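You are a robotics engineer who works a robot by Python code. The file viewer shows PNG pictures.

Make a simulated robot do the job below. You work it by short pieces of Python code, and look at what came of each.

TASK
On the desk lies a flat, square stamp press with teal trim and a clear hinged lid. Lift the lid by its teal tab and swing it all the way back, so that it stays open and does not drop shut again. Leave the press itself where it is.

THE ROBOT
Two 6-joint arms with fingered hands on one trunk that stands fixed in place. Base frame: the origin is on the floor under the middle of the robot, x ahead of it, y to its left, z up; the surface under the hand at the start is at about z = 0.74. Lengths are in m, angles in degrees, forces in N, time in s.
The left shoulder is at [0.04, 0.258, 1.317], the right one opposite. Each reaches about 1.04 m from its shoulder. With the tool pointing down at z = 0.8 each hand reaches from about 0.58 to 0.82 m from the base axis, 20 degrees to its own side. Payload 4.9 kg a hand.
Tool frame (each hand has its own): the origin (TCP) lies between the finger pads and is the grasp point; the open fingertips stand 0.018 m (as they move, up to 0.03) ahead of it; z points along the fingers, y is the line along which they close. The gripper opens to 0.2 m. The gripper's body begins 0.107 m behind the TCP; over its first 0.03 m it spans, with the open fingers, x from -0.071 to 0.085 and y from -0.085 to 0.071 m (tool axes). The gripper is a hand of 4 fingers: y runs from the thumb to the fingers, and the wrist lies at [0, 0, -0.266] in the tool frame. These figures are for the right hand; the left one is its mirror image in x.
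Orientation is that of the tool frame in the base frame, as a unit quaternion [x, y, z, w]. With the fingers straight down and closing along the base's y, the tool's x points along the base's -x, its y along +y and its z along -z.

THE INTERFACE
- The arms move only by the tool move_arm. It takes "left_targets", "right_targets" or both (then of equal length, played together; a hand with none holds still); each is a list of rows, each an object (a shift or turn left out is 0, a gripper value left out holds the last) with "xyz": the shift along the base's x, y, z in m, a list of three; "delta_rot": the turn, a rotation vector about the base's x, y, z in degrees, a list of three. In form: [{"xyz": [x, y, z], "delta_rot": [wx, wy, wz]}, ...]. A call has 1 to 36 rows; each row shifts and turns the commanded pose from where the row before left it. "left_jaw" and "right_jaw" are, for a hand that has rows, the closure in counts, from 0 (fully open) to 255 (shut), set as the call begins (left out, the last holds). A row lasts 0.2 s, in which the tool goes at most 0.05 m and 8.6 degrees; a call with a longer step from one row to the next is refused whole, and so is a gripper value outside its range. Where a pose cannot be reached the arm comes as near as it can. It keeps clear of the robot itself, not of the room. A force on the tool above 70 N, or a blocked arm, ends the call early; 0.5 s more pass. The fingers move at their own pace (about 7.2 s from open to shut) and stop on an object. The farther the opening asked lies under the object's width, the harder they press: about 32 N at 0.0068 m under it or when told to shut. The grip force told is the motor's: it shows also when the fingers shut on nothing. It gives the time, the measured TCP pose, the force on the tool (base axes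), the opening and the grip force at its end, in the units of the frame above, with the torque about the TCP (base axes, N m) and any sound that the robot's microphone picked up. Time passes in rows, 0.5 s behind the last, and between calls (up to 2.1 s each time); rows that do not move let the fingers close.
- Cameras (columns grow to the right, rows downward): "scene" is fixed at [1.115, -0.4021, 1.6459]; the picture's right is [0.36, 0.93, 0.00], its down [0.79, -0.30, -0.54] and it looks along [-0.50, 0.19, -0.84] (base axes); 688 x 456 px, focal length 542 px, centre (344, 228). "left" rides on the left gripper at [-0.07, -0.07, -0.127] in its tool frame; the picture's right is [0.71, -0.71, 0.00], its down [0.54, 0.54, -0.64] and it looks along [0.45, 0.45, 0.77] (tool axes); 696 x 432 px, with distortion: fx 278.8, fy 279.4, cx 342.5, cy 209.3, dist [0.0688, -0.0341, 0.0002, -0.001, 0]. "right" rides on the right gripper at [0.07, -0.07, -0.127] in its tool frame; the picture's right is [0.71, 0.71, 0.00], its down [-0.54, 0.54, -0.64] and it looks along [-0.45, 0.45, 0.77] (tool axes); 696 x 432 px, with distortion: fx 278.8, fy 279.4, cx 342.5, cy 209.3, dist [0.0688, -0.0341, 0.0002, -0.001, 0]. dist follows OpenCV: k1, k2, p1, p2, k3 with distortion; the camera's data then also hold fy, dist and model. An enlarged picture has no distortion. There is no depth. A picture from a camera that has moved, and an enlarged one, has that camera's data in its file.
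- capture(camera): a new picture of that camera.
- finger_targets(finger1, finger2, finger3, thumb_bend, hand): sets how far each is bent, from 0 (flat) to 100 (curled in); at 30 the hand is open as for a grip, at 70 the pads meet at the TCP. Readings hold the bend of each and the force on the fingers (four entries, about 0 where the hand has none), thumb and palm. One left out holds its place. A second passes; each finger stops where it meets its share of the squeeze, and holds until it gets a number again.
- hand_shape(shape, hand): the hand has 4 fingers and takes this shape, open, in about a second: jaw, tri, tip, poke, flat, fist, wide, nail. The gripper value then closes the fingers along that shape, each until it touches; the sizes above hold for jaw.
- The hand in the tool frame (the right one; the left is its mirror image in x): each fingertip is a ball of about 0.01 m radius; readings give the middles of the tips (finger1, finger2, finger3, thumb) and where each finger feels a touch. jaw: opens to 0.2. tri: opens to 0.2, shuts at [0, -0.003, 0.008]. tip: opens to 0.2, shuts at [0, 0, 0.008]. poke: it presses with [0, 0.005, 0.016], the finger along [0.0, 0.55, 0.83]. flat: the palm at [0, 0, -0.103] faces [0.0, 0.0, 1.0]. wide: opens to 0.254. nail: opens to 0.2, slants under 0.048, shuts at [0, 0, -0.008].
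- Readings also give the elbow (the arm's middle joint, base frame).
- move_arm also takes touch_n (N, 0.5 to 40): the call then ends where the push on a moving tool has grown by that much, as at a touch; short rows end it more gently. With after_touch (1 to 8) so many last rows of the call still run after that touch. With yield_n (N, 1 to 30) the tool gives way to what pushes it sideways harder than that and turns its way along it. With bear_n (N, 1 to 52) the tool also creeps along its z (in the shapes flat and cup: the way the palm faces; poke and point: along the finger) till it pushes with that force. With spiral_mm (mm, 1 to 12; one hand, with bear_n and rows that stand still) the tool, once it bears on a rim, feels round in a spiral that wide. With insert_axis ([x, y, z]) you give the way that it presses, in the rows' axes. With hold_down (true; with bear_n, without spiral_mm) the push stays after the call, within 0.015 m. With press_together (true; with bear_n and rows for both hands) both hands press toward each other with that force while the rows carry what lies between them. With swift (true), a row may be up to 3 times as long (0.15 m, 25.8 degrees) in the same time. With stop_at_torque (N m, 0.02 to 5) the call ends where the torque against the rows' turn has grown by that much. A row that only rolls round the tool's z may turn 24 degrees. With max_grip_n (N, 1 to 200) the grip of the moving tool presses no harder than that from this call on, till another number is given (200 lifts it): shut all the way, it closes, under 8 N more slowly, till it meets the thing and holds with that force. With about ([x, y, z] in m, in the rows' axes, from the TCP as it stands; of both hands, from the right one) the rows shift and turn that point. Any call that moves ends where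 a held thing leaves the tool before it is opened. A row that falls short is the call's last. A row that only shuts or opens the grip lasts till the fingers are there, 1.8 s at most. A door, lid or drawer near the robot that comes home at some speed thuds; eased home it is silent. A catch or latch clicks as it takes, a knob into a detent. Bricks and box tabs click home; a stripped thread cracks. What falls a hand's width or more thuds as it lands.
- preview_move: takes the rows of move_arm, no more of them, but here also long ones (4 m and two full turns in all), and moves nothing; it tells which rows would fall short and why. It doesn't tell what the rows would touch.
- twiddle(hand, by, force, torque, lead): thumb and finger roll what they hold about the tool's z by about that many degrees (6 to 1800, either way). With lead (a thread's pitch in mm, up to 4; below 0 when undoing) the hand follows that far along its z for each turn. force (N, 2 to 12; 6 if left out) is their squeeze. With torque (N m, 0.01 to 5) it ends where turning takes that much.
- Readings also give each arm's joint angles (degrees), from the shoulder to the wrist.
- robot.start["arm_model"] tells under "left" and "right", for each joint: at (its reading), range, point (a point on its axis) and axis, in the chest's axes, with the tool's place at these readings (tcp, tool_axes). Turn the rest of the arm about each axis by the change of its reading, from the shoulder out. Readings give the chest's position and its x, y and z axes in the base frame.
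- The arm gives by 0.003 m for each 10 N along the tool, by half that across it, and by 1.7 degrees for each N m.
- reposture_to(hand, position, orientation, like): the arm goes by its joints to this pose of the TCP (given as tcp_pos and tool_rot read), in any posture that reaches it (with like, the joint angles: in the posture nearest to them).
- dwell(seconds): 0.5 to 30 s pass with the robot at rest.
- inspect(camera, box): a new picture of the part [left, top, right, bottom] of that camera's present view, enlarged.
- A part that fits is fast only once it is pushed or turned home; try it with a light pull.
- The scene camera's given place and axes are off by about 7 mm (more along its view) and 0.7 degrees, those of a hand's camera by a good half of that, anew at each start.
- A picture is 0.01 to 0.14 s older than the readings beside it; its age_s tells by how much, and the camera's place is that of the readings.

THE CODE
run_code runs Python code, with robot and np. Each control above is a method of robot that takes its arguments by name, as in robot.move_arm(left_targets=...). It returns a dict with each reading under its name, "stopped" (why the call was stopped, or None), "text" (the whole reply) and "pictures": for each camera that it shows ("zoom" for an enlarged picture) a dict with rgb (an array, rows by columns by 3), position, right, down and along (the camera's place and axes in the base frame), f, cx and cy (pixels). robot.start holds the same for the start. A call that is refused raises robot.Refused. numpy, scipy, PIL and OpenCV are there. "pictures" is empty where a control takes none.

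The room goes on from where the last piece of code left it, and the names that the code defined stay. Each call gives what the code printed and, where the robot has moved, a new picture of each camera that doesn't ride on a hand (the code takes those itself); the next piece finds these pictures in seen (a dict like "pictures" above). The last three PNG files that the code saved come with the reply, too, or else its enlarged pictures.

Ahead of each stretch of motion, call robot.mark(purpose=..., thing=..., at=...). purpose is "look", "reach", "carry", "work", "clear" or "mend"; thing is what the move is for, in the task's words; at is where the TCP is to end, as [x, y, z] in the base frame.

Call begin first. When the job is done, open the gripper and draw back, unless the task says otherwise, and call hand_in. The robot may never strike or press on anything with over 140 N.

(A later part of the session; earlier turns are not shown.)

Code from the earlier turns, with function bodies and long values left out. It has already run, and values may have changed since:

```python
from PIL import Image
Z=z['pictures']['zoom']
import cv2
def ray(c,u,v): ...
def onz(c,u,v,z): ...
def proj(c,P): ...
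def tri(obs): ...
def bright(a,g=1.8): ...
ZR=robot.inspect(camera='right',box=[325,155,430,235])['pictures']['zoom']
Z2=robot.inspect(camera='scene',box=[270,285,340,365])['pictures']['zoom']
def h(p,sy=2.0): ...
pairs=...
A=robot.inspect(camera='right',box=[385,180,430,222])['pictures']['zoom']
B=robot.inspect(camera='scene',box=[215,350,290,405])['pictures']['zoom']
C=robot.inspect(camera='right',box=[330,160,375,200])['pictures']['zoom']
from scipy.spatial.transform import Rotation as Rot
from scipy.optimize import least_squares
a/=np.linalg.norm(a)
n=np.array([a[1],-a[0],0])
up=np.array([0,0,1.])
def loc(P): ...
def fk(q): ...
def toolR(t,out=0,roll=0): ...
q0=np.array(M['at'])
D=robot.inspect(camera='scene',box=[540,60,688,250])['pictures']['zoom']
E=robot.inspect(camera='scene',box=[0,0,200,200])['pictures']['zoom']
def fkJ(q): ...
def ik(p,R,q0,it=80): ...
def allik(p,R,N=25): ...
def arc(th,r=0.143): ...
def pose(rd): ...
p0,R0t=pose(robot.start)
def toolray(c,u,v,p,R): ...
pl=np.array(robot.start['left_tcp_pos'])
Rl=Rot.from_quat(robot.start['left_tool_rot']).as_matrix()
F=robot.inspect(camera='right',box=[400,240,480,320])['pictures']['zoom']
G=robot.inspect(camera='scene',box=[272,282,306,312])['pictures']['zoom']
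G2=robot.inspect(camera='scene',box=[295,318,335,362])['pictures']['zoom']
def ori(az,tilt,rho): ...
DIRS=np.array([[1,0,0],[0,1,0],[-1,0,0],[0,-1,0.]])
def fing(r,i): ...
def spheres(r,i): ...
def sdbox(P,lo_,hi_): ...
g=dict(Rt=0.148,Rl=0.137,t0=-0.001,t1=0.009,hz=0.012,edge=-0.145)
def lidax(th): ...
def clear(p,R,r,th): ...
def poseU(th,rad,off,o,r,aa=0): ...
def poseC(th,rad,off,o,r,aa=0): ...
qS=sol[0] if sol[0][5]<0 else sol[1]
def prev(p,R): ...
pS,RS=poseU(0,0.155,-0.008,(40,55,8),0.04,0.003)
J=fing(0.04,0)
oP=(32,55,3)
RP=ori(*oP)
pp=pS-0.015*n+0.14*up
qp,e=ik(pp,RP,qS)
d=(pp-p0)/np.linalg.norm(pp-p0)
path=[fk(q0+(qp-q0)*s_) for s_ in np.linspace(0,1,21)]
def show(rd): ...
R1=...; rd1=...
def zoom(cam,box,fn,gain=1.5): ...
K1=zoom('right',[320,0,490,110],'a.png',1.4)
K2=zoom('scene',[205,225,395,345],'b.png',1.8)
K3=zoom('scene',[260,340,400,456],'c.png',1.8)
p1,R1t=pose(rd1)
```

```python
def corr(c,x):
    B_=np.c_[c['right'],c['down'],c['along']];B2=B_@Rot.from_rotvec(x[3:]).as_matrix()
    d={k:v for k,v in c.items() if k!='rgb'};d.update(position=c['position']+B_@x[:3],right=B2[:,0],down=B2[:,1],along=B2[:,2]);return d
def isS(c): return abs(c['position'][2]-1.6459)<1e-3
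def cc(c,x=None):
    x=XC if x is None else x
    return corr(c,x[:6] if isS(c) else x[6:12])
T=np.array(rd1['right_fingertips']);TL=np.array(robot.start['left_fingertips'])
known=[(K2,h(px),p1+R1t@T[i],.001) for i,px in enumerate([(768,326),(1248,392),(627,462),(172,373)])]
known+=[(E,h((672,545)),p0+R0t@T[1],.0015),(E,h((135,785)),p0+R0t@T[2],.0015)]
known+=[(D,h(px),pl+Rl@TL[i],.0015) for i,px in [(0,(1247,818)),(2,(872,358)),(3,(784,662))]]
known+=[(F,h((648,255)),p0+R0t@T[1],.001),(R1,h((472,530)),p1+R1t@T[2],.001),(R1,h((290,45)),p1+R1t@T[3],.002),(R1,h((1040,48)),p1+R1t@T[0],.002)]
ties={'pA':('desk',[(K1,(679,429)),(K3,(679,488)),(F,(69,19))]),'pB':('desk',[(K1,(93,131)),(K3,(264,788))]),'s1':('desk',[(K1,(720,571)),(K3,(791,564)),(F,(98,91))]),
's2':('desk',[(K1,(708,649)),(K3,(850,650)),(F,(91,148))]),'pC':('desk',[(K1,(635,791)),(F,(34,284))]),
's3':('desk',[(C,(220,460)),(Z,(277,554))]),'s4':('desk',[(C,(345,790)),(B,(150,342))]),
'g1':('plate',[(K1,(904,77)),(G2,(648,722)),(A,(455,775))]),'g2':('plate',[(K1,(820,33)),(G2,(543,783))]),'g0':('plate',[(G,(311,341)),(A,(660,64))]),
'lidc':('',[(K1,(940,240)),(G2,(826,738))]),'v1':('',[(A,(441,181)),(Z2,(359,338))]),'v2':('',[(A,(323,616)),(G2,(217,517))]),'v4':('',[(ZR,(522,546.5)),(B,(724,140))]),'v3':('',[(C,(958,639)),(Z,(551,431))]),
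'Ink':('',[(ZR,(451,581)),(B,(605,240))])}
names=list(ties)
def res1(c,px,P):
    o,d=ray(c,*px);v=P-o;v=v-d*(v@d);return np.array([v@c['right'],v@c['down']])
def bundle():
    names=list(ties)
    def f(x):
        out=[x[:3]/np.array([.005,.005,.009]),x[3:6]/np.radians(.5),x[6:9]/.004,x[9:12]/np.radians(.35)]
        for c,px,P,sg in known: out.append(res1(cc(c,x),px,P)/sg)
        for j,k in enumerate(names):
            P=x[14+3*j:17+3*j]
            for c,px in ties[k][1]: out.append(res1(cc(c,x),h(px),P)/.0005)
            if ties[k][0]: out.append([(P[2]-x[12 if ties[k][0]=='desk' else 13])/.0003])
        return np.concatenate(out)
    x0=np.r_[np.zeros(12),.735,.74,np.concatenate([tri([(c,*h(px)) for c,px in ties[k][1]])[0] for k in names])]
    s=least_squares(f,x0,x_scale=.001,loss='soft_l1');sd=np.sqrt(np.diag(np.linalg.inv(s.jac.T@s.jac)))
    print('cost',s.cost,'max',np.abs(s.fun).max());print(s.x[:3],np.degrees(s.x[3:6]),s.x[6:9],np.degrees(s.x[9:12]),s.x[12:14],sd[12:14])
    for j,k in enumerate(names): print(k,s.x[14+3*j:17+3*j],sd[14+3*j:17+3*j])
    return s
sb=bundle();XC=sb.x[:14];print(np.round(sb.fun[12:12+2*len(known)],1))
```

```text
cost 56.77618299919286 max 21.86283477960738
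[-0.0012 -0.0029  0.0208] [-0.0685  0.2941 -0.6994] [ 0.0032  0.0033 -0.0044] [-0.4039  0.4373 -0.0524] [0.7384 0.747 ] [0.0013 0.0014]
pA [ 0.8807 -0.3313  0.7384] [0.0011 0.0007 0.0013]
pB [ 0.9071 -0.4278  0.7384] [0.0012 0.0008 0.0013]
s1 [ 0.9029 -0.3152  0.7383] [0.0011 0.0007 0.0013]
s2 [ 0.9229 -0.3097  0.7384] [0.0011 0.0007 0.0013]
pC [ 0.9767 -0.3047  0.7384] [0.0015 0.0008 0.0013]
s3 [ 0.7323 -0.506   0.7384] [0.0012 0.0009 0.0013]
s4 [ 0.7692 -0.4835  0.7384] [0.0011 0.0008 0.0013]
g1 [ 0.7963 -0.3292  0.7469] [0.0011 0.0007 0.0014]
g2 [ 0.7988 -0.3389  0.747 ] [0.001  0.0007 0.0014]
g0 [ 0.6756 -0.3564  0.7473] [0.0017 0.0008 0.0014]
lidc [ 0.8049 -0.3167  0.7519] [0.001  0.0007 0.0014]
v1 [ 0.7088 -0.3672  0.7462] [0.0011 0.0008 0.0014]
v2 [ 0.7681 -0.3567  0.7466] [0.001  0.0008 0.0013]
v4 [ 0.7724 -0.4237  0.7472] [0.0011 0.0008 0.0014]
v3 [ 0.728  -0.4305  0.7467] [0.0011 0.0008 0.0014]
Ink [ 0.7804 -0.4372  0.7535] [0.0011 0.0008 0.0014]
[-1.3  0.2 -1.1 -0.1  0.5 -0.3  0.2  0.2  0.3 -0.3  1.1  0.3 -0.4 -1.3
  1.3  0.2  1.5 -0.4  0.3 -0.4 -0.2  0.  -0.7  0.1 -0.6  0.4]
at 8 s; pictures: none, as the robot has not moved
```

```python
ties.pop('g0');ties['pc']=('plate',[(ZR,(1086,180)),(G,(381,143))])
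sb=bundle();XC=sb.x[:14];zd=XC[12];zp=XC[13]
g0=onz(cc(G),*h((311,341)),zp);g1=onz(cc(G2),*h((648,722)),zp);print(g0,g1,np.linalg.norm(g1-g0))
a=(g1-g0)/np.linalg.norm(g1-g0);n=np.array([a[1],-a[0],0]);print(a)
r1=onz(cc(Z),*h((358,395)),zd+.013);r2=onz(cc(B),*h((535,607)),zd+.013)
tb=np.mean([onz(cc(Z),*h(pairs[k][1]),zd+.021) for k in ['tab_a','tab_b','tab_c','tab_d']],0)
H=r2+a*((tb-r2)@a);print(H,loc(r1),loc(r2),loc(tb))
def wire(c,boxes,fn,gain=1.5,pts=[]):
    im=cv2.resize(bright(c['rgb'],gain),None,fx=2,fy=2,interpolation=cv2.INTER_CUBIC);k=cc(c)
    for lo_,hi_,th in boxes:
        er,et=lidax(th);V={(i,j,l):H+a*(lo_,hi_)[i][0]+er*(lo_,hi_)[j][1]+et*(lo_,hi_)[l][2] for i in (0,1) for j in (0,1) for l in (0,1)}
        for u in V:
            for v in V:
                if u<v and sum(abs(np.array(u)-v))==1: cv2.line(im,tuple((proj(k,V[u])*2+1).astype(int).tolist()),tuple((proj(k,V[v])*2+1).astype(int).tolist()),(255,0,0),1)
    for P,rr in pts: cv2.circle(im,tuple((proj(k,P)*2+1).astype(int).tolist()),int(2*k['f']*rr/((P-k['position'])@k['along'])),(255,255,0),1)
    Image.fromarray(im).save(fn)
for c,px in [(G,(470,0)),(G,(815,565)),(G2,(612,238)),(G2,(1032,910)),(K1,(1135,30)),(K1,(795,866))]: print('edge',loc(onz(cc(c),*h(px),zd-.0005)))
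def boxes(th): return [([-.03,g['Rt']-.016,g['t0']],[.03,g['Rt'],g['t1']],th),([-.075,0,-.002],[.075,g['Rl'],.002],th),([-.075,0,-g['hz']],[.075,g['Rl'],-g['hz']+.008],0)]
g.update(Rt=.146,Rl=.134,hz=.013,t0=-.002,t1=.008)
wire(Z,boxes(0),'a.png',1.8);wire(ZR,boxes(0),'b.png');wire(K1,boxes(0),'c.png')
```

```text
cost 25.74045422331931 max 14.300269822663733
[-0.0001 -0.0017  0.0195] [ 0.0227  0.2304 -0.6697] [ 0.0034  0.0034 -0.0051] [-0.3829  0.4058 -0.0323] [0.7381 0.7457] [0.0012 0.0012]
pA [ 0.8807 -0.3314  0.7381] [0.0011 0.0007 0.0012]
pB [ 0.9071 -0.428   0.7381] [0.0012 0.0008 0.0013]
s1 [ 0.903  -0.3153  0.7381] [0.0011 0.0007 0.0012]
s2 [ 0.923  -0.3097  0.7381] [0.0011 0.0007 0.0012]
pC [ 0.9769 -0.3048  0.7381] [0.0015 0.0008 0.0013]
s3 [ 0.7321 -0.5063  0.7381] [0.0011 0.0009 0.0012]
s4 [ 0.769  -0.4837  0.7381] [0.0011 0.0008 0.0012]
g1 [ 0.7962 -0.3292  0.7457] [0.0011 0.0007 0.0012]
g2 [ 0.7986 -0.339   0.7458] [0.001  0.0007 0.0012]
lidc [ 0.8048 -0.3167  0.7515] [0.001  0.0007 0.0013]
v1 [ 0.7086 -0.3674  0.7463] [0.001  0.0008 0.0013]
v2 [ 0.768  -0.3568  0.7466] [0.001  0.0008 0.0013]
v4 [ 0.7722 -0.4239  0.7472] [0.0011 0.0008 0.0013]
v3 [ 0.7278 -0.4307  0.7467] [0.0011 0.0008 0.0013]
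Ink [ 0.7803 -0.4374  0.7534] [0.0011 0.0008 0.0013]
pc [ 0.6581 -0.3473  0.7457] [0.0011 0.0009 0.0012]
[ 0.6692 -0.3549  0.7457] [ 0.7965 -0.3293  0.7457] 0.1298301716334117
[0.9803 0.1977 0.    ]
[ 0.7568 -0.4648  0.7511] [-0.0554 -0.0005  0.    ] [ 0.0569 -0.      0.    ] [ 0.     -0.1403  0.008 ]
edge [-0.0829 -0.1451 -0.0135]
edge [-0.0395 -0.1447 -0.0135]
edge [ 0.0252 -0.1448 -0.0135]
edge [ 0.0932 -0.1448 -0.0135]
edge [ 0.0577 -0.1437 -0.0135]
edge [ 0.2416 -0.1459 -0.0135]
at 8 s; pictures: a.png, b.png, c.png
```

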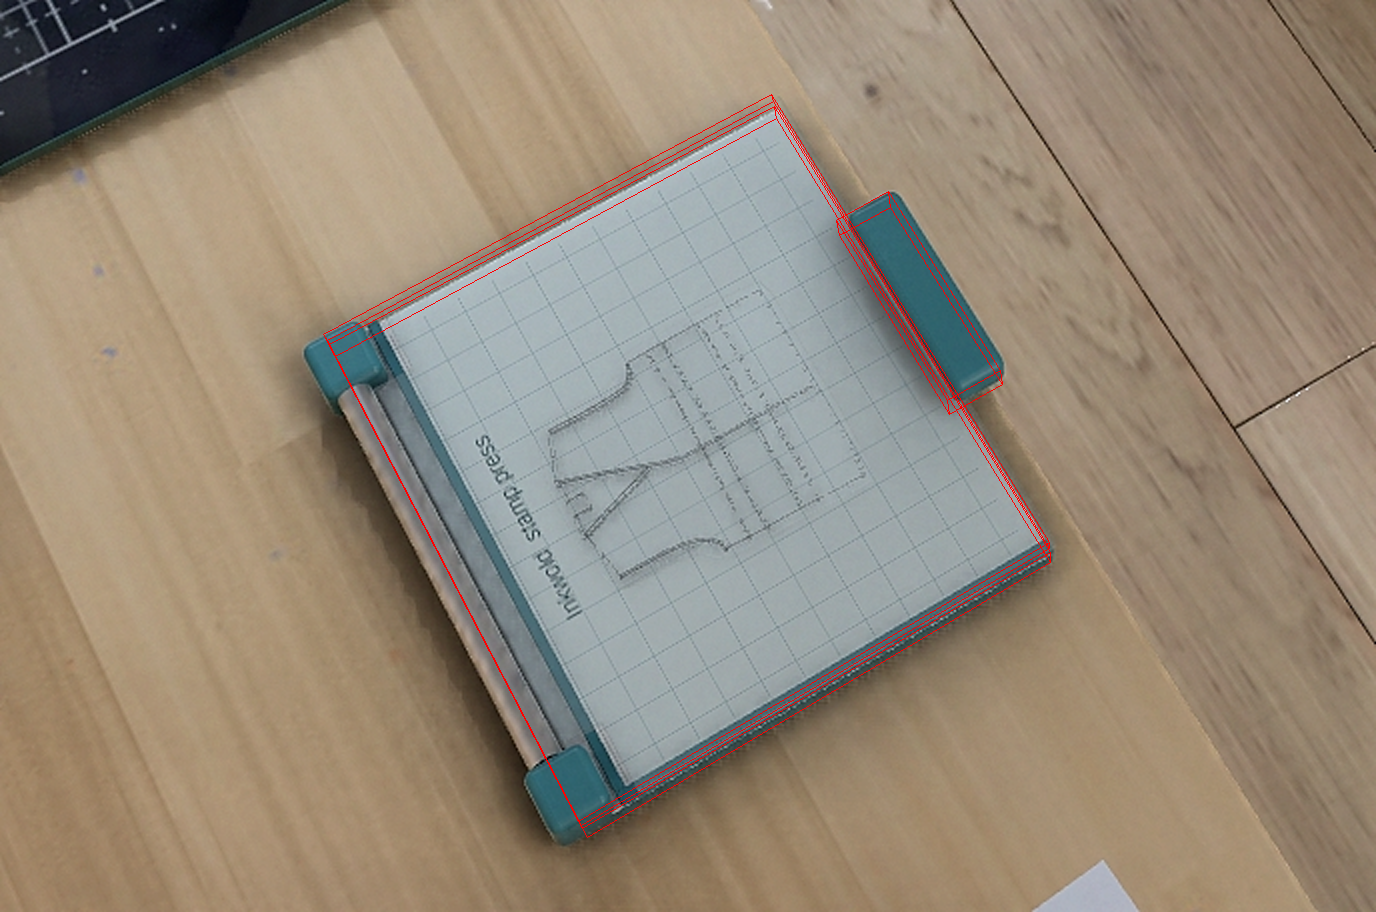

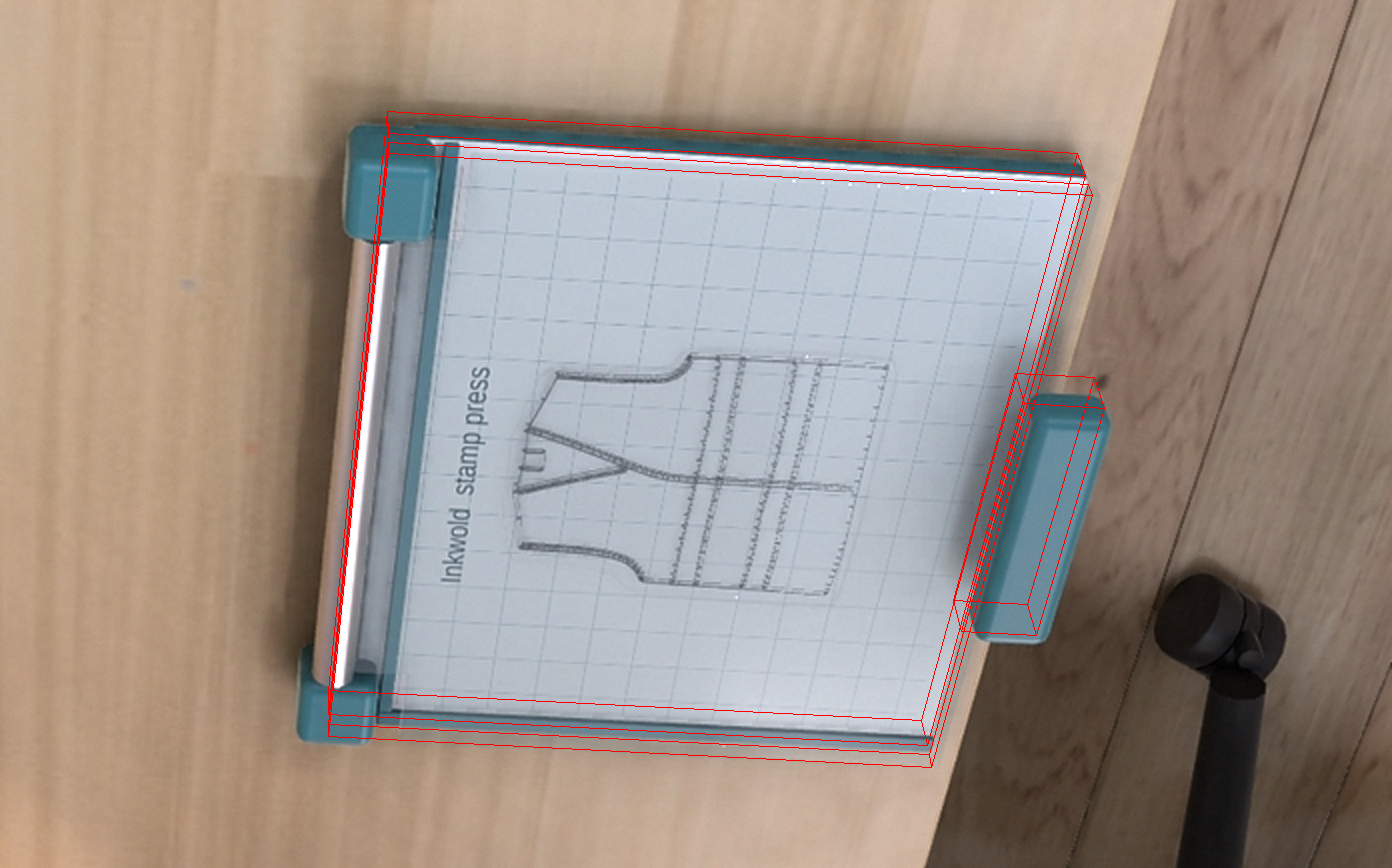

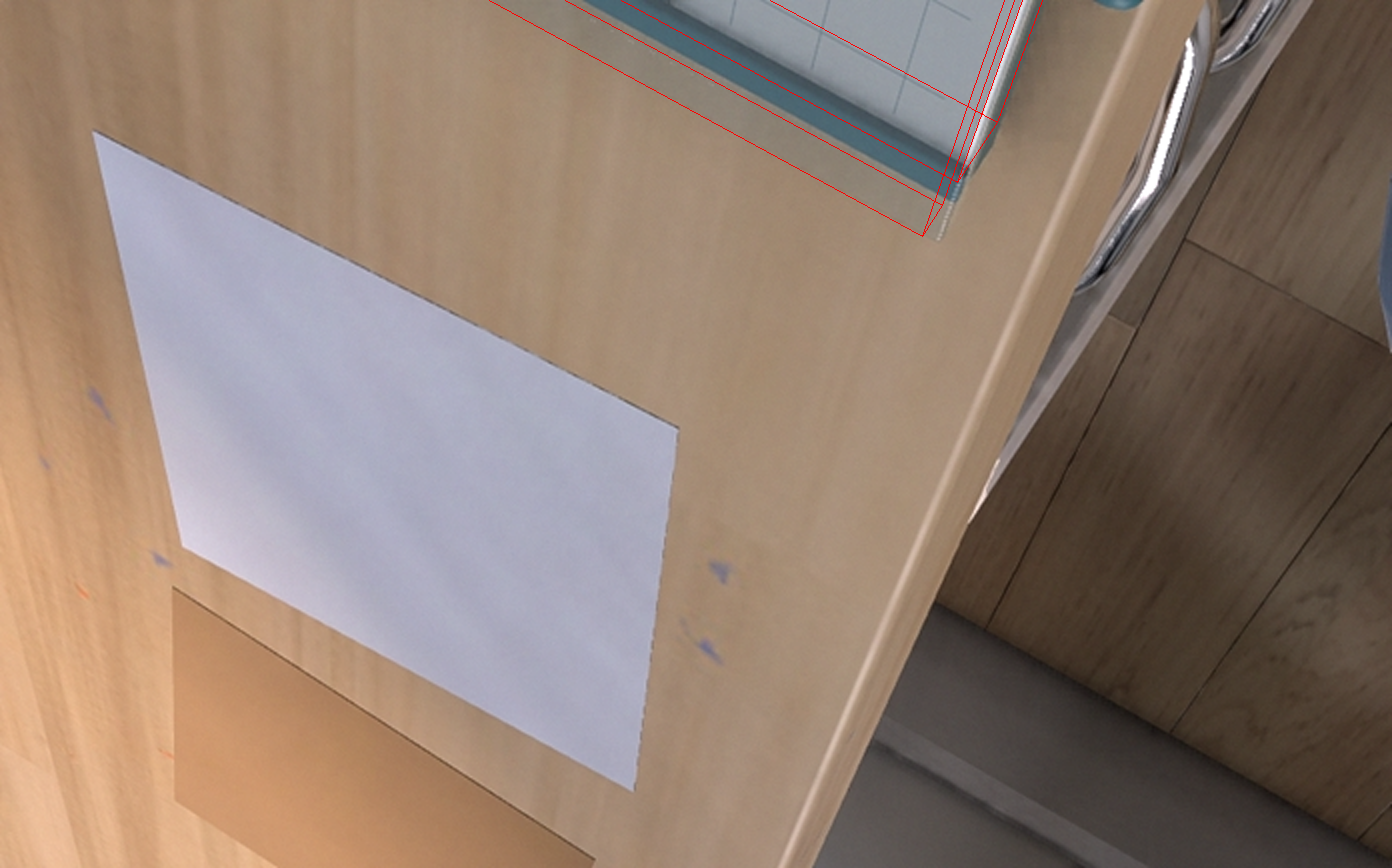

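```python
ties['g1']=('plate',[(K1,(904,77)),(G2,(648,722))]);sb=bundle();XC=sb.x[:14]
H=H+0.001*a
g.update(Rt=.148,Rl=.136,hz=.013,t0=.002,t1=.010,edge=-.145)
cmd=[pp.copy(),RP.copy()]
def rows_from(poses):
    rows=[];p,R=cmd
    for P,Q in poses:
        rows.append({'xyz':(P-p).tolist(),'delta_rot':Rot.from_matrix(Q@R.T).as_rotvec(degrees=True).tolist()});p,R=P,Q
    return rows
def line(P,Q,N,start=None):
    p,R=start or cmd;w=Rot.from_matrix(Q@R.T).as_rotvec()
    return [(p+(P-p)*s_,Rot.from_rotvec(w*s_).as_matrix()@R) for s_ in [(1-np.cos(np.pi*k/N))/2 for k in range(1,N+1)]]
def go(poses,**kw):
    rd=robot.move_arm(right_targets=rows_from(poses),**kw);show(rd)
    if rd['stopped']: cmd[:]=pose(rd)
    else: cmd[:]=poses[-1]
    p,R=pose(rd);print('err',p-poses[-1][0],Rot.from_matrix(R@poses[-1][1].T).as_rotvec(degrees=True))
    for t in rd['right_fingertips']: print('tip',loc(p+R@t))
    return rd
o0=(40,55,3)
pA_,RA=poseU(0,0.170,-0.007,o0,0.04,0.003)
ps=line(pA_,RA,26)
pv=robot.preview_move(right_targets=rows_from(ps));print(pv['text'])
mn=min(min(min(v) for v in clear(p,R,max(0.04,0.11-0.0139*0.2*k),0).values()) for k,(p,R) in enumerate(ps));print('min clearance',mn)
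if 'fall short' not in pv['text'] and mn>5:
    robot.mark(purpose='reach',thing='teal tab of the stamp press lid',at=pA_.tolist())
    rd2=go(ps,right_jaw=178)
    R2=robot.capture(camera='right')['pictures']['right'];Image.fromarray(R2['rgb']).resize((1392,864),Image.LANCZOS).save('r.png')
    p2,R2t=pose(rd2);tips=[(p2+R2t@t,0.01) for t in rd2['right_fingertips']]
    K4=robot.inspect(camera='scene',box=[250,260,350,350])['pictures']['zoom'];wire(K4,boxes(0),'a.png',1.8,tips)
```

```text
cost 11.36536054139686 max 2.197059102843504
[-0.0001 -0.001   0.0198] [ 0.0707  0.2314 -0.656 ] [ 0.0032  0.0035 -0.0049] [-0.3474  0.4385 -0.0121] [0.738  0.7461] [0.0012 0.0012]
pA [ 0.8804 -0.3313  0.738 ] [0.0011 0.0007 0.0012]
pB [ 0.9068 -0.4279  0.738 ] [0.0012 0.0008 0.0012]
s1 [ 0.9027 -0.3152  0.738 ] [0.0011 0.0007 0.0012]
s2 [ 0.9226 -0.3097  0.738 ] [0.0011 0.0007 0.0012]
pC [ 0.9764 -0.3048  0.738 ] [0.0015 0.0008 0.0012]
s3 [ 0.7318 -0.5061  0.738 ] [0.0012 0.0009 0.0012]
s4 [ 0.7687 -0.4836  0.738 ] [0.0011 0.0008 0.0012]
g1 [ 0.7965 -0.3292  0.7461] [0.001  0.0007 0.0012]
g2 [ 0.7984 -0.3389  0.7461] [0.001  0.0007 0.0012]
lidc [ 0.8046 -0.3167  0.7516] [0.001  0.0007 0.0013]
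v1 [ 0.7084 -0.3673  0.7462] [0.0011 0.0008 0.0013]
v2 [ 0.7678 -0.3567  0.7464] [0.001  0.0008 0.0013]
v4 [ 0.7719 -0.4238  0.747 ] [0.0011 0.0008 0.0013]
v3 [ 0.7275 -0.4306  0.7466] [0.0011 0.0008 0.0013]
Ink [ 0.78   -0.4373  0.7533] [0.0011 0.0008 0.0013]
pc [ 0.6578 -0.3473  0.746 ] [0.0011 0.0009 0.0012]
every row is in reach
right fingertips at the last pose, as now bent (base frame): [[0.688, -0.272, 0.692], [0.795, -0.213, 0.786], [0.792, -0.342, 0.871], [0.684, -0.402, 0.777]]
min clearance 5.9
t: 15.8
right_tcp_pos: [0.7336, -0.3049, 0.787]
right_tool_rot: [0.24, 0.854, -0.101, 0.451]
right_wrist_force: [0.3, -0.4, -0.3]
right_torque: [0.0, -0.02, -0.01]
right_width: 0.0602
right_finger_force: 0.1
right_shape: jaw
right_bend: [58.0, 58.0, 58.0, 58.0]
right_finger forces: [0.0, 0.1, 0.0, 0.0, 0.0, 0.0]
right_fingertips: [[0.0407, -0.0001, 0.0087], [-0.0005, 0.04, 0.0082], [-0.0401, 0.0009, 0.0074], [0.0, -0.0396, 0.0081]]
right_joint angles: [11.3, -7.1, 0.0, 80.3, -27.0, -53.7, -29.3]
right_elbow: [0.147, -0.2129, 0.9591]
right joints allow a turn about the tool's z of: [200.0, -140.0]
err [-0.0007 -0.0012  0.0007] [ 0.0347 -0.0633  0.2356]
tip [-0.0032 -0.1733 -0.0024]
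tip [ 0.0397 -0.1868  0.0334]
tip [ 0.0294 -0.1418  0.0645]
tip [-0.0132 -0.1275  0.0295]
at 16 s; pictures: scene, r.png, a.png
```

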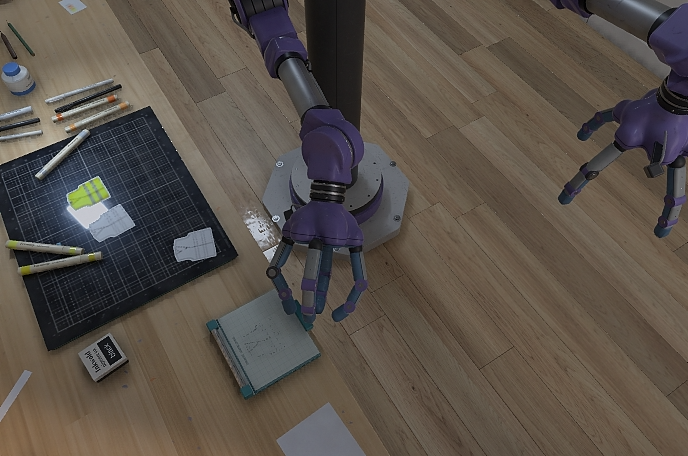

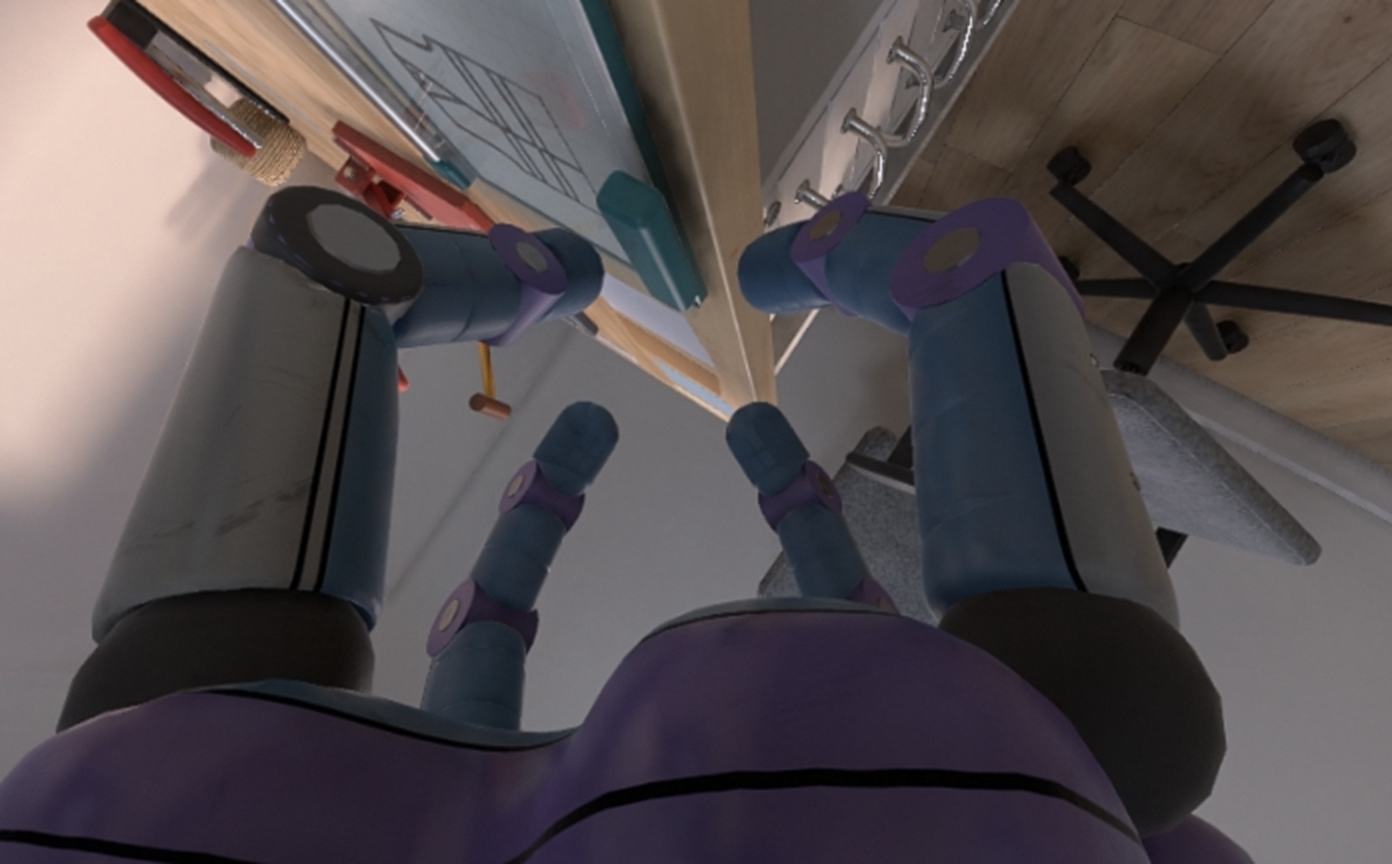

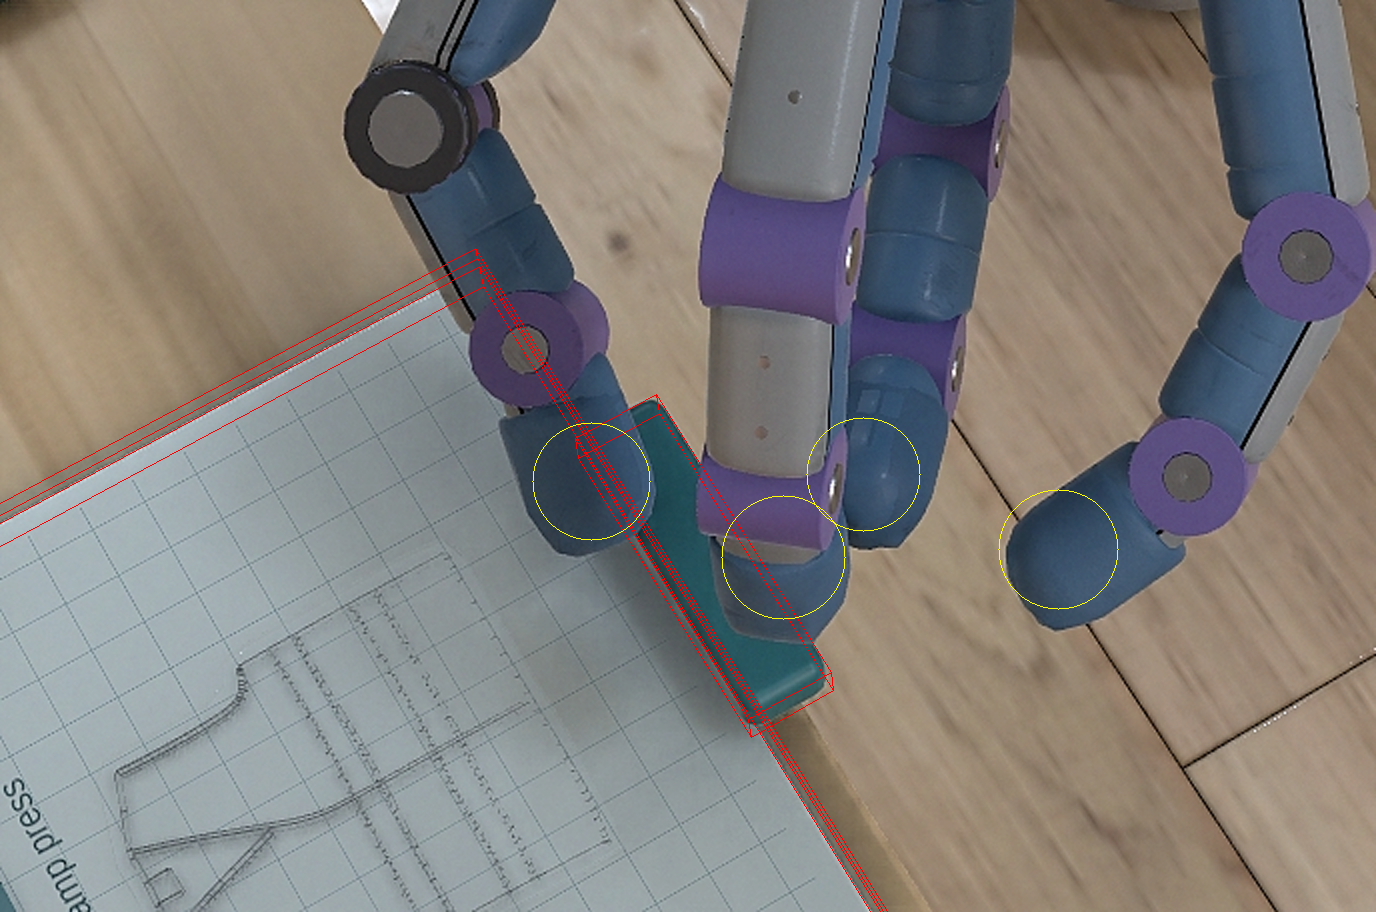

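```python
K5=robot.inspect(camera='right',box=[265,60,425,175])['pictures']['zoom']
desk=[([-.1,.1,-.04],[.3,.145,-.013],0)]
wire(K5,boxes(0)+desk,'a.png',2.2,tips)
Image.fromarray(cv2.resize(bright(K5['rgb'],2.4),None,fx=2,fy=2,interpolation=cv2.INTER_CUBIC)).save('b.png')
for nm,px,val in [('f2 pip',(1306,256),-.013),('f2 dip',(1188,477),-.012),('th pip',(406,128),-.015),('th dip',(525,350),-.012),('f2 nail',(1055,628),0),('f2 back',(1184,565),0),('f2 pad',(1130,445),0),('f2 end',(1008,560),0),('th nail',(565,553),0),('th back',(500,422),0)]:
    o,d=toolray(cc(K4),*h(px),p2,R2t);print(nm,o+d*(val-o[0])/d[0])
for nm,px,val in [('f2 pip',(1165,75),-.013),('f2 dip',(1229,271),-.012),('th pip',(247,61),-.015),('th dip',(178,254),-.012)]:
    o,d=toolray(cc(K2),*h(px),p1,R1t);print('open',nm,o+d*(val-o[0])/d[0])
```

```text
f2 pip [-0.013   0.076  -0.0474]
f2 dip [-0.012   0.0611 -0.0088]
th pip [-0.015  -0.074  -0.0488]
th dip [-0.012  -0.0506 -0.0144]
f2 nail [0.     0.0409 0.0216]
f2 back [0.     0.061  0.0081]
f2 pad [ 0.      0.0498 -0.0104]
f2 end [0.     0.0318 0.0115]
th nail [ 0.     -0.0426  0.0208]
th back [ 0.     -0.0561  0.0005]
open f2 pip [-0.013   0.0929 -0.0569]
open f2 dip [-0.012   0.1061 -0.0178]
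open th pip [-0.015  -0.0916 -0.0575]
open th dip [-0.012  -0.1063 -0.0181]
at 16 s; pictures: a.png, b.png
```

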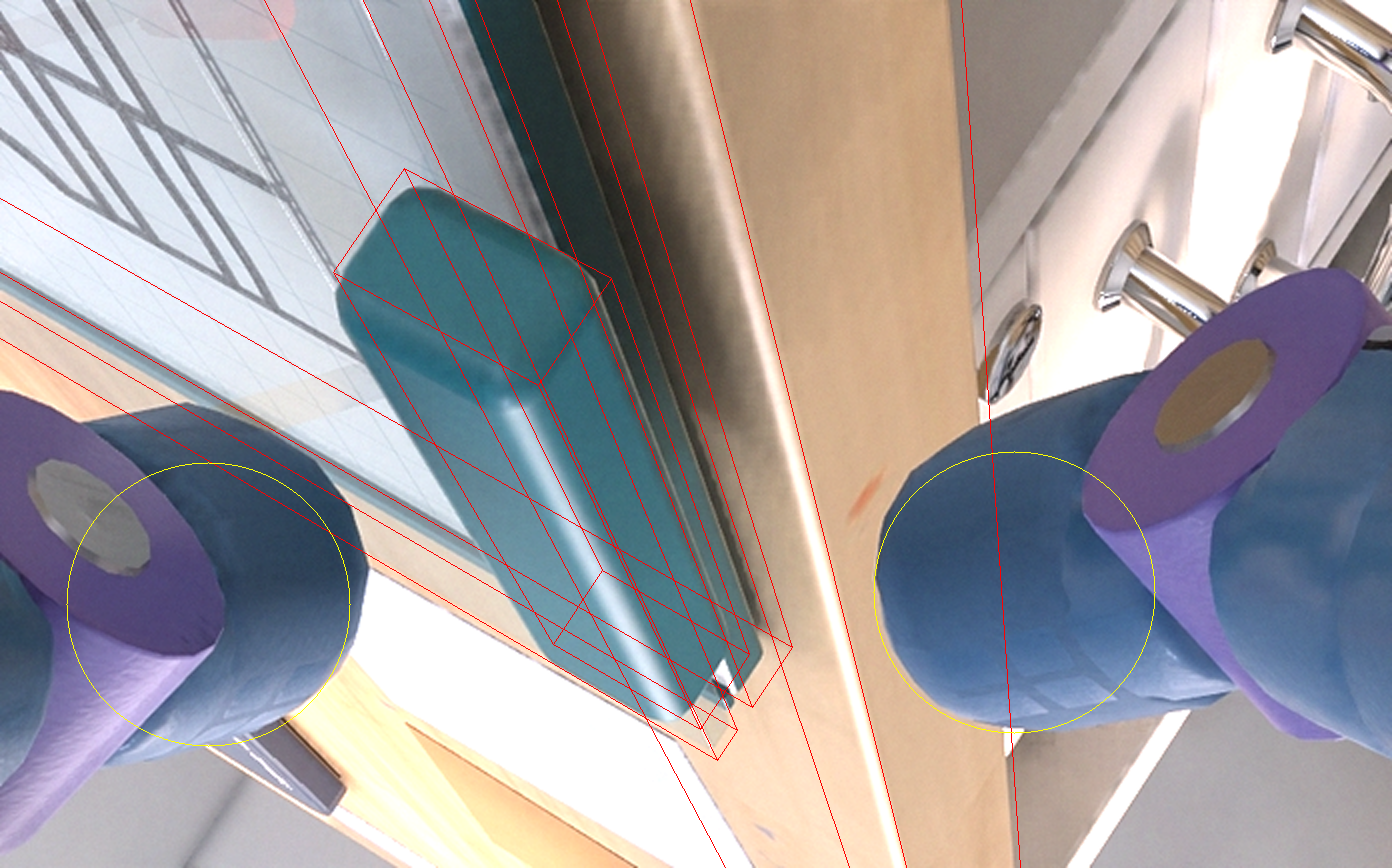

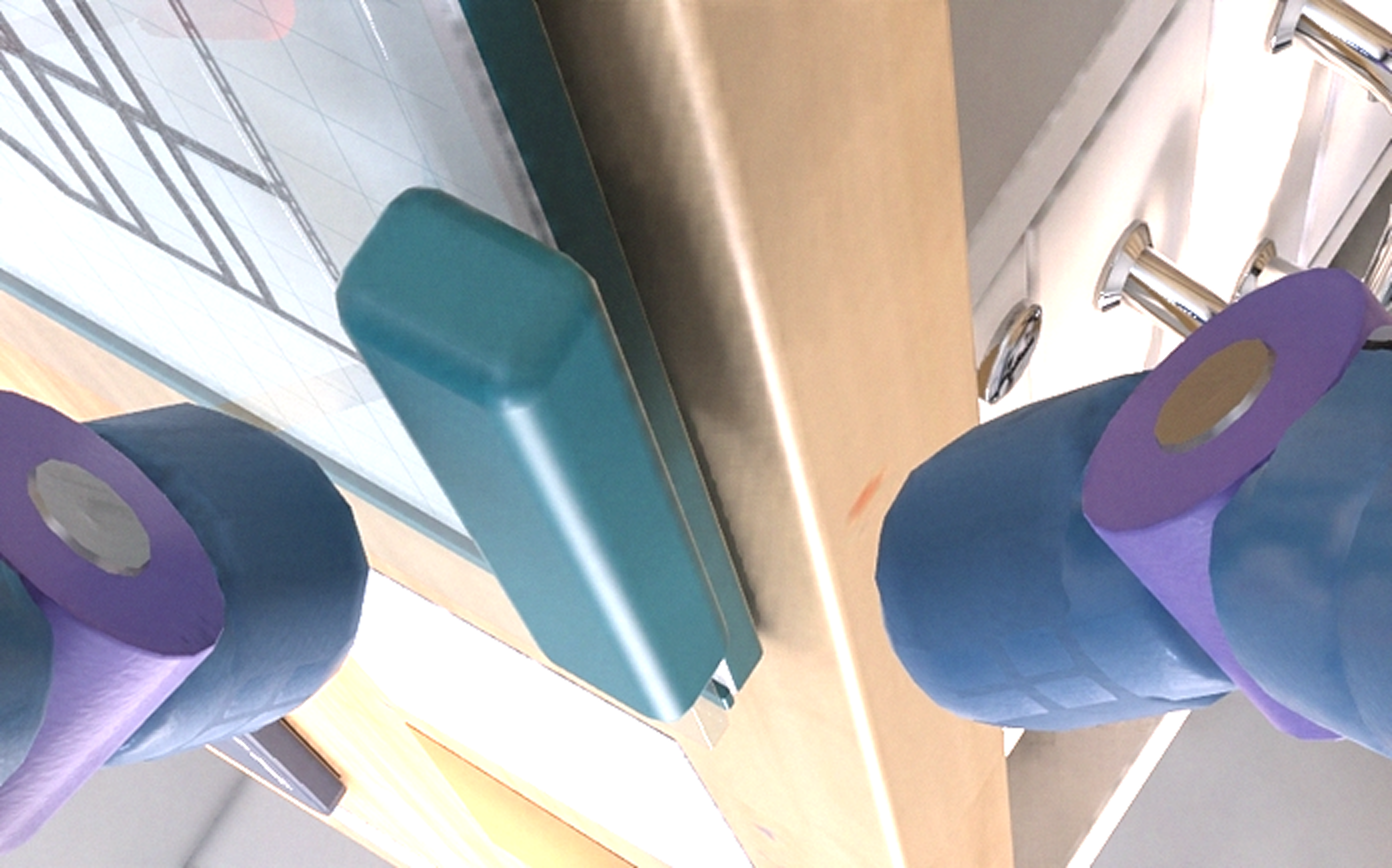

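```python
def fing(r,i):
    s_=(0.11-r)/0.07
    O=np.array([[0.056,-0.11],[0.092,-0.057],[0.106,-0.018],[0.11,0.008]])
    Cc=np.array([[0.056,-0.11],[0.074,-0.049],[0.051,-0.0144],[0.04,0.008]]) if i==3 else np.array([[0.056,-0.11],[0.076,-0.047],[0.060,-0.009],[0.04,0.008]])
    Q=O+s_*(Cc-O)
    if i==0: Q=Q+[0.0005,0.0006]
    return Q[:,:1]*DIRS[i]+Q[:,1:]*np.array([0,0,1.])
def spheres(r,i):
    J=fing(r,i);P=[];Rr=[]
    for k,(r0,r1) in enumerate([(0.014,0.013),(0.012,0.011),(0.011,0.010)]):
        for s_ in np.linspace(0,1,12): P.append(J[k]+s_*(J[k+1]-J[k]));Rr.append(r0+s_*(r1-r0))
    lat=np.cross(DIRS[i],[0,0,1.])
    for s_ in(-1,1): P.append(J[3]+DIRS[i]*0.003+[0,0,0.007]+lat*s_*0.003);Rr.append(0.006)
    return np.array(P),np.array(Rr)
def cl(p,R,r,th):
    c=clear(p,R,r,th);return 'U %s C %s '%([float(x) for x in c['U'][:3]],[float(x) for x in c['C']])+' '.join('%s %.0f'%(k,min(v)) for k,v in c.items() if k not in 'UC')
g['edge']=-0.1443
from scipy.interpolate import PchipInterpolator as PC
# row, theta, radial, off, az, tilt, rho, along
KF=np.array([[0,0,.1743,-.003,40,55,3,-.0023],[5,0,.160,-.0055,40,55,3,0],[8,0.25,.1545,-.0056,40,55,3,0],[11,3.5,.1532,-.0065,39,55,3,0],[16,17,.1507,-.0076,35,54,4,0],[22,32,.148,-.008,30,52,7,0]])
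f1=PC(KF[:,0],KF[:,1:]);ps=[];q=np.array(rd2['right_joint angles'])
for k in range(1,23):
    v=f1(k);p,R=poseU(v[0],v[1],v[2],v[3:6],0.04,v[6]);ps.append((p,R));q,e=ik(p,R,q)
    print(k,round(v[0],1),np.round(q),cl(p,R,0.04,v[0]))
print(robot.preview_move(right_targets=rows_from(ps))['text'])
```

```text
1 0.0 [ 11.  -7.   0.  80. -27. -54. -29.] U [13.6, 25.0, 16.1] C [9.0, 12.4, 28.4, 265.4] f2 34 f3 42 cam 62 palm 53
2 0.0 [ 12.  -6.   0.  80. -27. -53. -29.] U [10.8, 21.9, 12.9] C [9.7, 11.7, 27.7, 262.4] f2 31 f3 42 cam 59 palm 50
3 0.0 [ 12.  -6.   0.  79. -26. -53. -29.] U [8.3, 19.1, 10.0] C [10.7, 11.2, 27.2, 259.5] f2 28 f3 41 cam 57 palm 48
4 0.0 [ 12.  -6.   0.  79. -26. -53. -29.] U [6.1, 16.5, 7.4] C [12.1, 10.8, 26.8, 256.9] f2 26 f3 41 cam 55 palm 46
5 0.0 [ 12.  -5.   0.  79. -26. -53. -29.] U [4.2, 14.3, 5.0] C [13.6, 10.7, 26.7, 254.6] f2 24 f3 41 cam 53 palm 45
6 0.0 [ 12.  -5.   0.  79. -25. -53. -29.] U [2.3, 12.0, 2.8] C [15.2, 10.7, 26.7, 252.4] f2 23 f3 41 cam 52 palm 44
7 0.1 [ 12.  -5.   0.  79. -25. -53. -29.] U [0.8, 10.1, 0.9] C [16.8, 10.7, 26.9, 250.4] f2 21 f3 41 cam 51 palm 43
8 0.2 [ 12.  -5.   0.  79. -25. -53. -29.] U [0.0, 8.8, -0.3] C [17.7, 10.8, 27.2, 249.3] f2 20 f3 42 cam 50 palm 42
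9 0.8 [ 12.  -5.   0.  79. -25. -53. -30.] U [-0.2, 8.4, -0.2] C [18.1, 11.1, 28.6, 248.8] f2 20 f3 42 cam 51 palm 42
10 2.0 [ 12.  -5.   0.  80. -24. -53. -31.] U [-0.1, 8.1, 1.4] C [18.3, 11.8, 31.4, 248.6] f2 20 f3 42 cam 52 palm 41
11 3.5 [ 12.  -4.   0.  81. -23. -54. -32.] U [-0.0, 7.8, 4.2] C [18.4, 12.7, 35.0, 248.4] f2 20 f3 42 cam 54 palm 41
12 5.4 [ 12.  -4.   0.  82. -21. -54. -33.] U [-0.0, 7.4, 8.6] C [18.8, 14.1, 39.9, 248.1] f2 20 f3 42 cam 58 palm 41
13 8.1 [ 12.  -4.   0.  83. -19. -55. -34.] U [-0.0, 7.0, 15.0] C [19.1, 15.8, 46.4, 247.8] f2 21 f3 43 cam 63 palm 41
14 11.1 [ 12.  -3.   0.  84. -17. -56. -36.] U [-0.0, 6.6, 22.4] C [19.6, 17.8, 53.7, 247.3] f2 21 f3 43 cam 68 palm 41
15 14.2 [ 12.  -3.   0.  85. -14. -57. -38.] U [-0.0, 6.1, 30.1] C [20.1, 19.8, 61.2, 246.6] f2 22 f3 44 cam 75 palm 41
16 17.0 [ 12.  -2.   0.  87. -12. -58. -39.] U [-0.0, 5.7, 36.1] C [20.6, 21.6, 67.9, 245.7] f2 22 f3 44 cam 77 palm 41
17 19.6 [ 12.  -1.   0.  87.  -9. -59. -40.] U [-0.0, 5.3, 41.4] C [21.1, 23.1, 73.8, 244.8] f2 23 f3 44 cam 76 palm 41
18 22.1 [ 12.  -0.   0.  88.  -7. -60. -41.] U [-0.0, 4.9, 46.8] C [21.6, 24.5, 79.6, 243.6] f2 23 f3 44 cam 76 palm 40
19 24.7 [ 12.   0.   0.  89.  -5. -61. -42.] U [-0.0, 4.6, 52.2] C [22.1, 25.8, 85.0, 242.4] f2 24 f3 44 cam 76 palm 40
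20 27.1 [ 12.   1.   0.  90.  -2. -62. -42.] U [-0.0, 4.2, 57.6] C [22.6, 27.1, 90.2, 240.9] f2 24 f3 44 cam 76 palm 40
21 29.6 [ 12.   2.   0.  90.   0. -63. -43.] U [-0.0, 3.8, 63.1] C [23.0, 28.2, 95.2, 239.4] f2 24 f3 44 cam 76 palm 40
22 32.0 [ 13.   3.   0.  91.   3. -64. -43.] U [0.0, 3.4, 68.5] C [23.5, 29.0, 99.9, 237.8] f2 25 f3 44 cam 75 palm 40
every row is in reach
right fingertips at the last pose, as now bent (base frame): [[0.732, -0.338, 0.823], [0.769, -0.313, 0.858], [0.775, -0.362, 0.886], [0.738, -0.386, 0.85]]
at 16 s; pictures: scene
```

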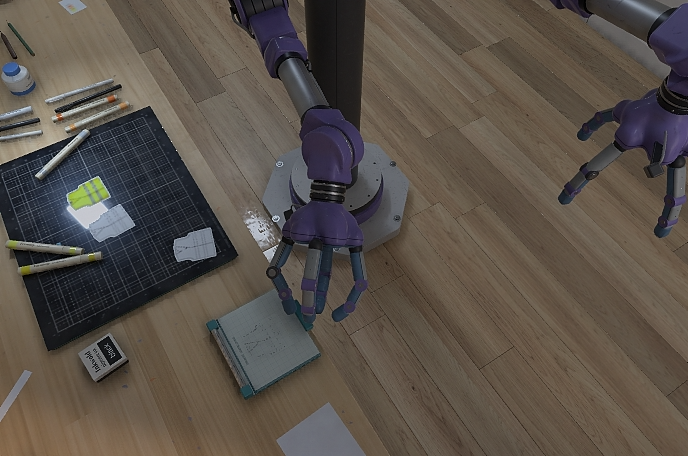

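```python
KF[1,2:4]=[.1612,-.005];KF[2,1:4]=[0.5,.1557,-.005];KF[3,1:4]=[3.7,.1538,-.0063]
f1=PC(KF[:,0],KF[:,1:]);ps=[]
for k in range(1,23):
    v=f1(k);ps.append(poseU(v[0],v[1],v[2],v[3:6],0.04,v[6]))
robot.mark(purpose='work',thing='stamp press lid, by its teal tab',at=ps[-1][0].tolist())
rd3=go(ps)
def look(rd,th,hb=[230,50,450,230],sbx=[170,250,350,410]):
    p,R=pose(rd);tips=[(p+R@t,0.01) for t in rd['right_fingertips']]
    c1=robot.inspect(camera='right',box=hb)['pictures']['zoom'];wire(c1,boxes(th)[:1],'a.png',2,tips)
    c2=robot.inspect(camera='scene',box=sbx)['pictures']['zoom'];wire(c2,boxes(th)[::2],'b.png',1.8)
    return c1,c2
L3=look(rd3,32)
```

```text
t: 20.7
right_tcp_pos: [0.7474, -0.3476, 0.8585]
right_tool_rot: [0.201, 0.876, -0.047, 0.436]
right_wrist_force: [-0.2, 0.6, -0.6]
right_torque: [0.01, -0.02, -0.01]
right_width: 0.0606
right_finger_force: 0.0
right_shape: jaw
right_bend: [58.0, 58.0, 58.0, 58.0]
right_finger forces: [0.4, 0.0, 0.0, 0.0, 0.0, 0.1]
right_fingertips: [[0.0407, -0.0001, 0.0087], [-0.0005, 0.04, 0.0082], [-0.0401, 0.0009, 0.0074], [-0.0001, -0.0409, 0.0087]]
right_touch: [[0.0314, -0.0038, 0.0063], -, -, -]
right_joint angles: [12.9, 3.0, 0.0, 90.7, 2.1, -64.0, -43.0]
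right_elbow: [0.1536, -0.2782, 0.9613]
right joints allow a turn about the tool's z of: [210.0, -130.0]
err [-0.0002  0.0003 -0.0012] [-0.1769  0.0419 -0.3362]
tip [-0.0002 -0.13    0.0702]
tip [ 0.0414 -0.1461  0.1065]
tip [ 0.0373 -0.0981  0.1343]
tip [-0.0042 -0.0798  0.0983]
at 21 s; pictures: scene, a.png, b.png
```

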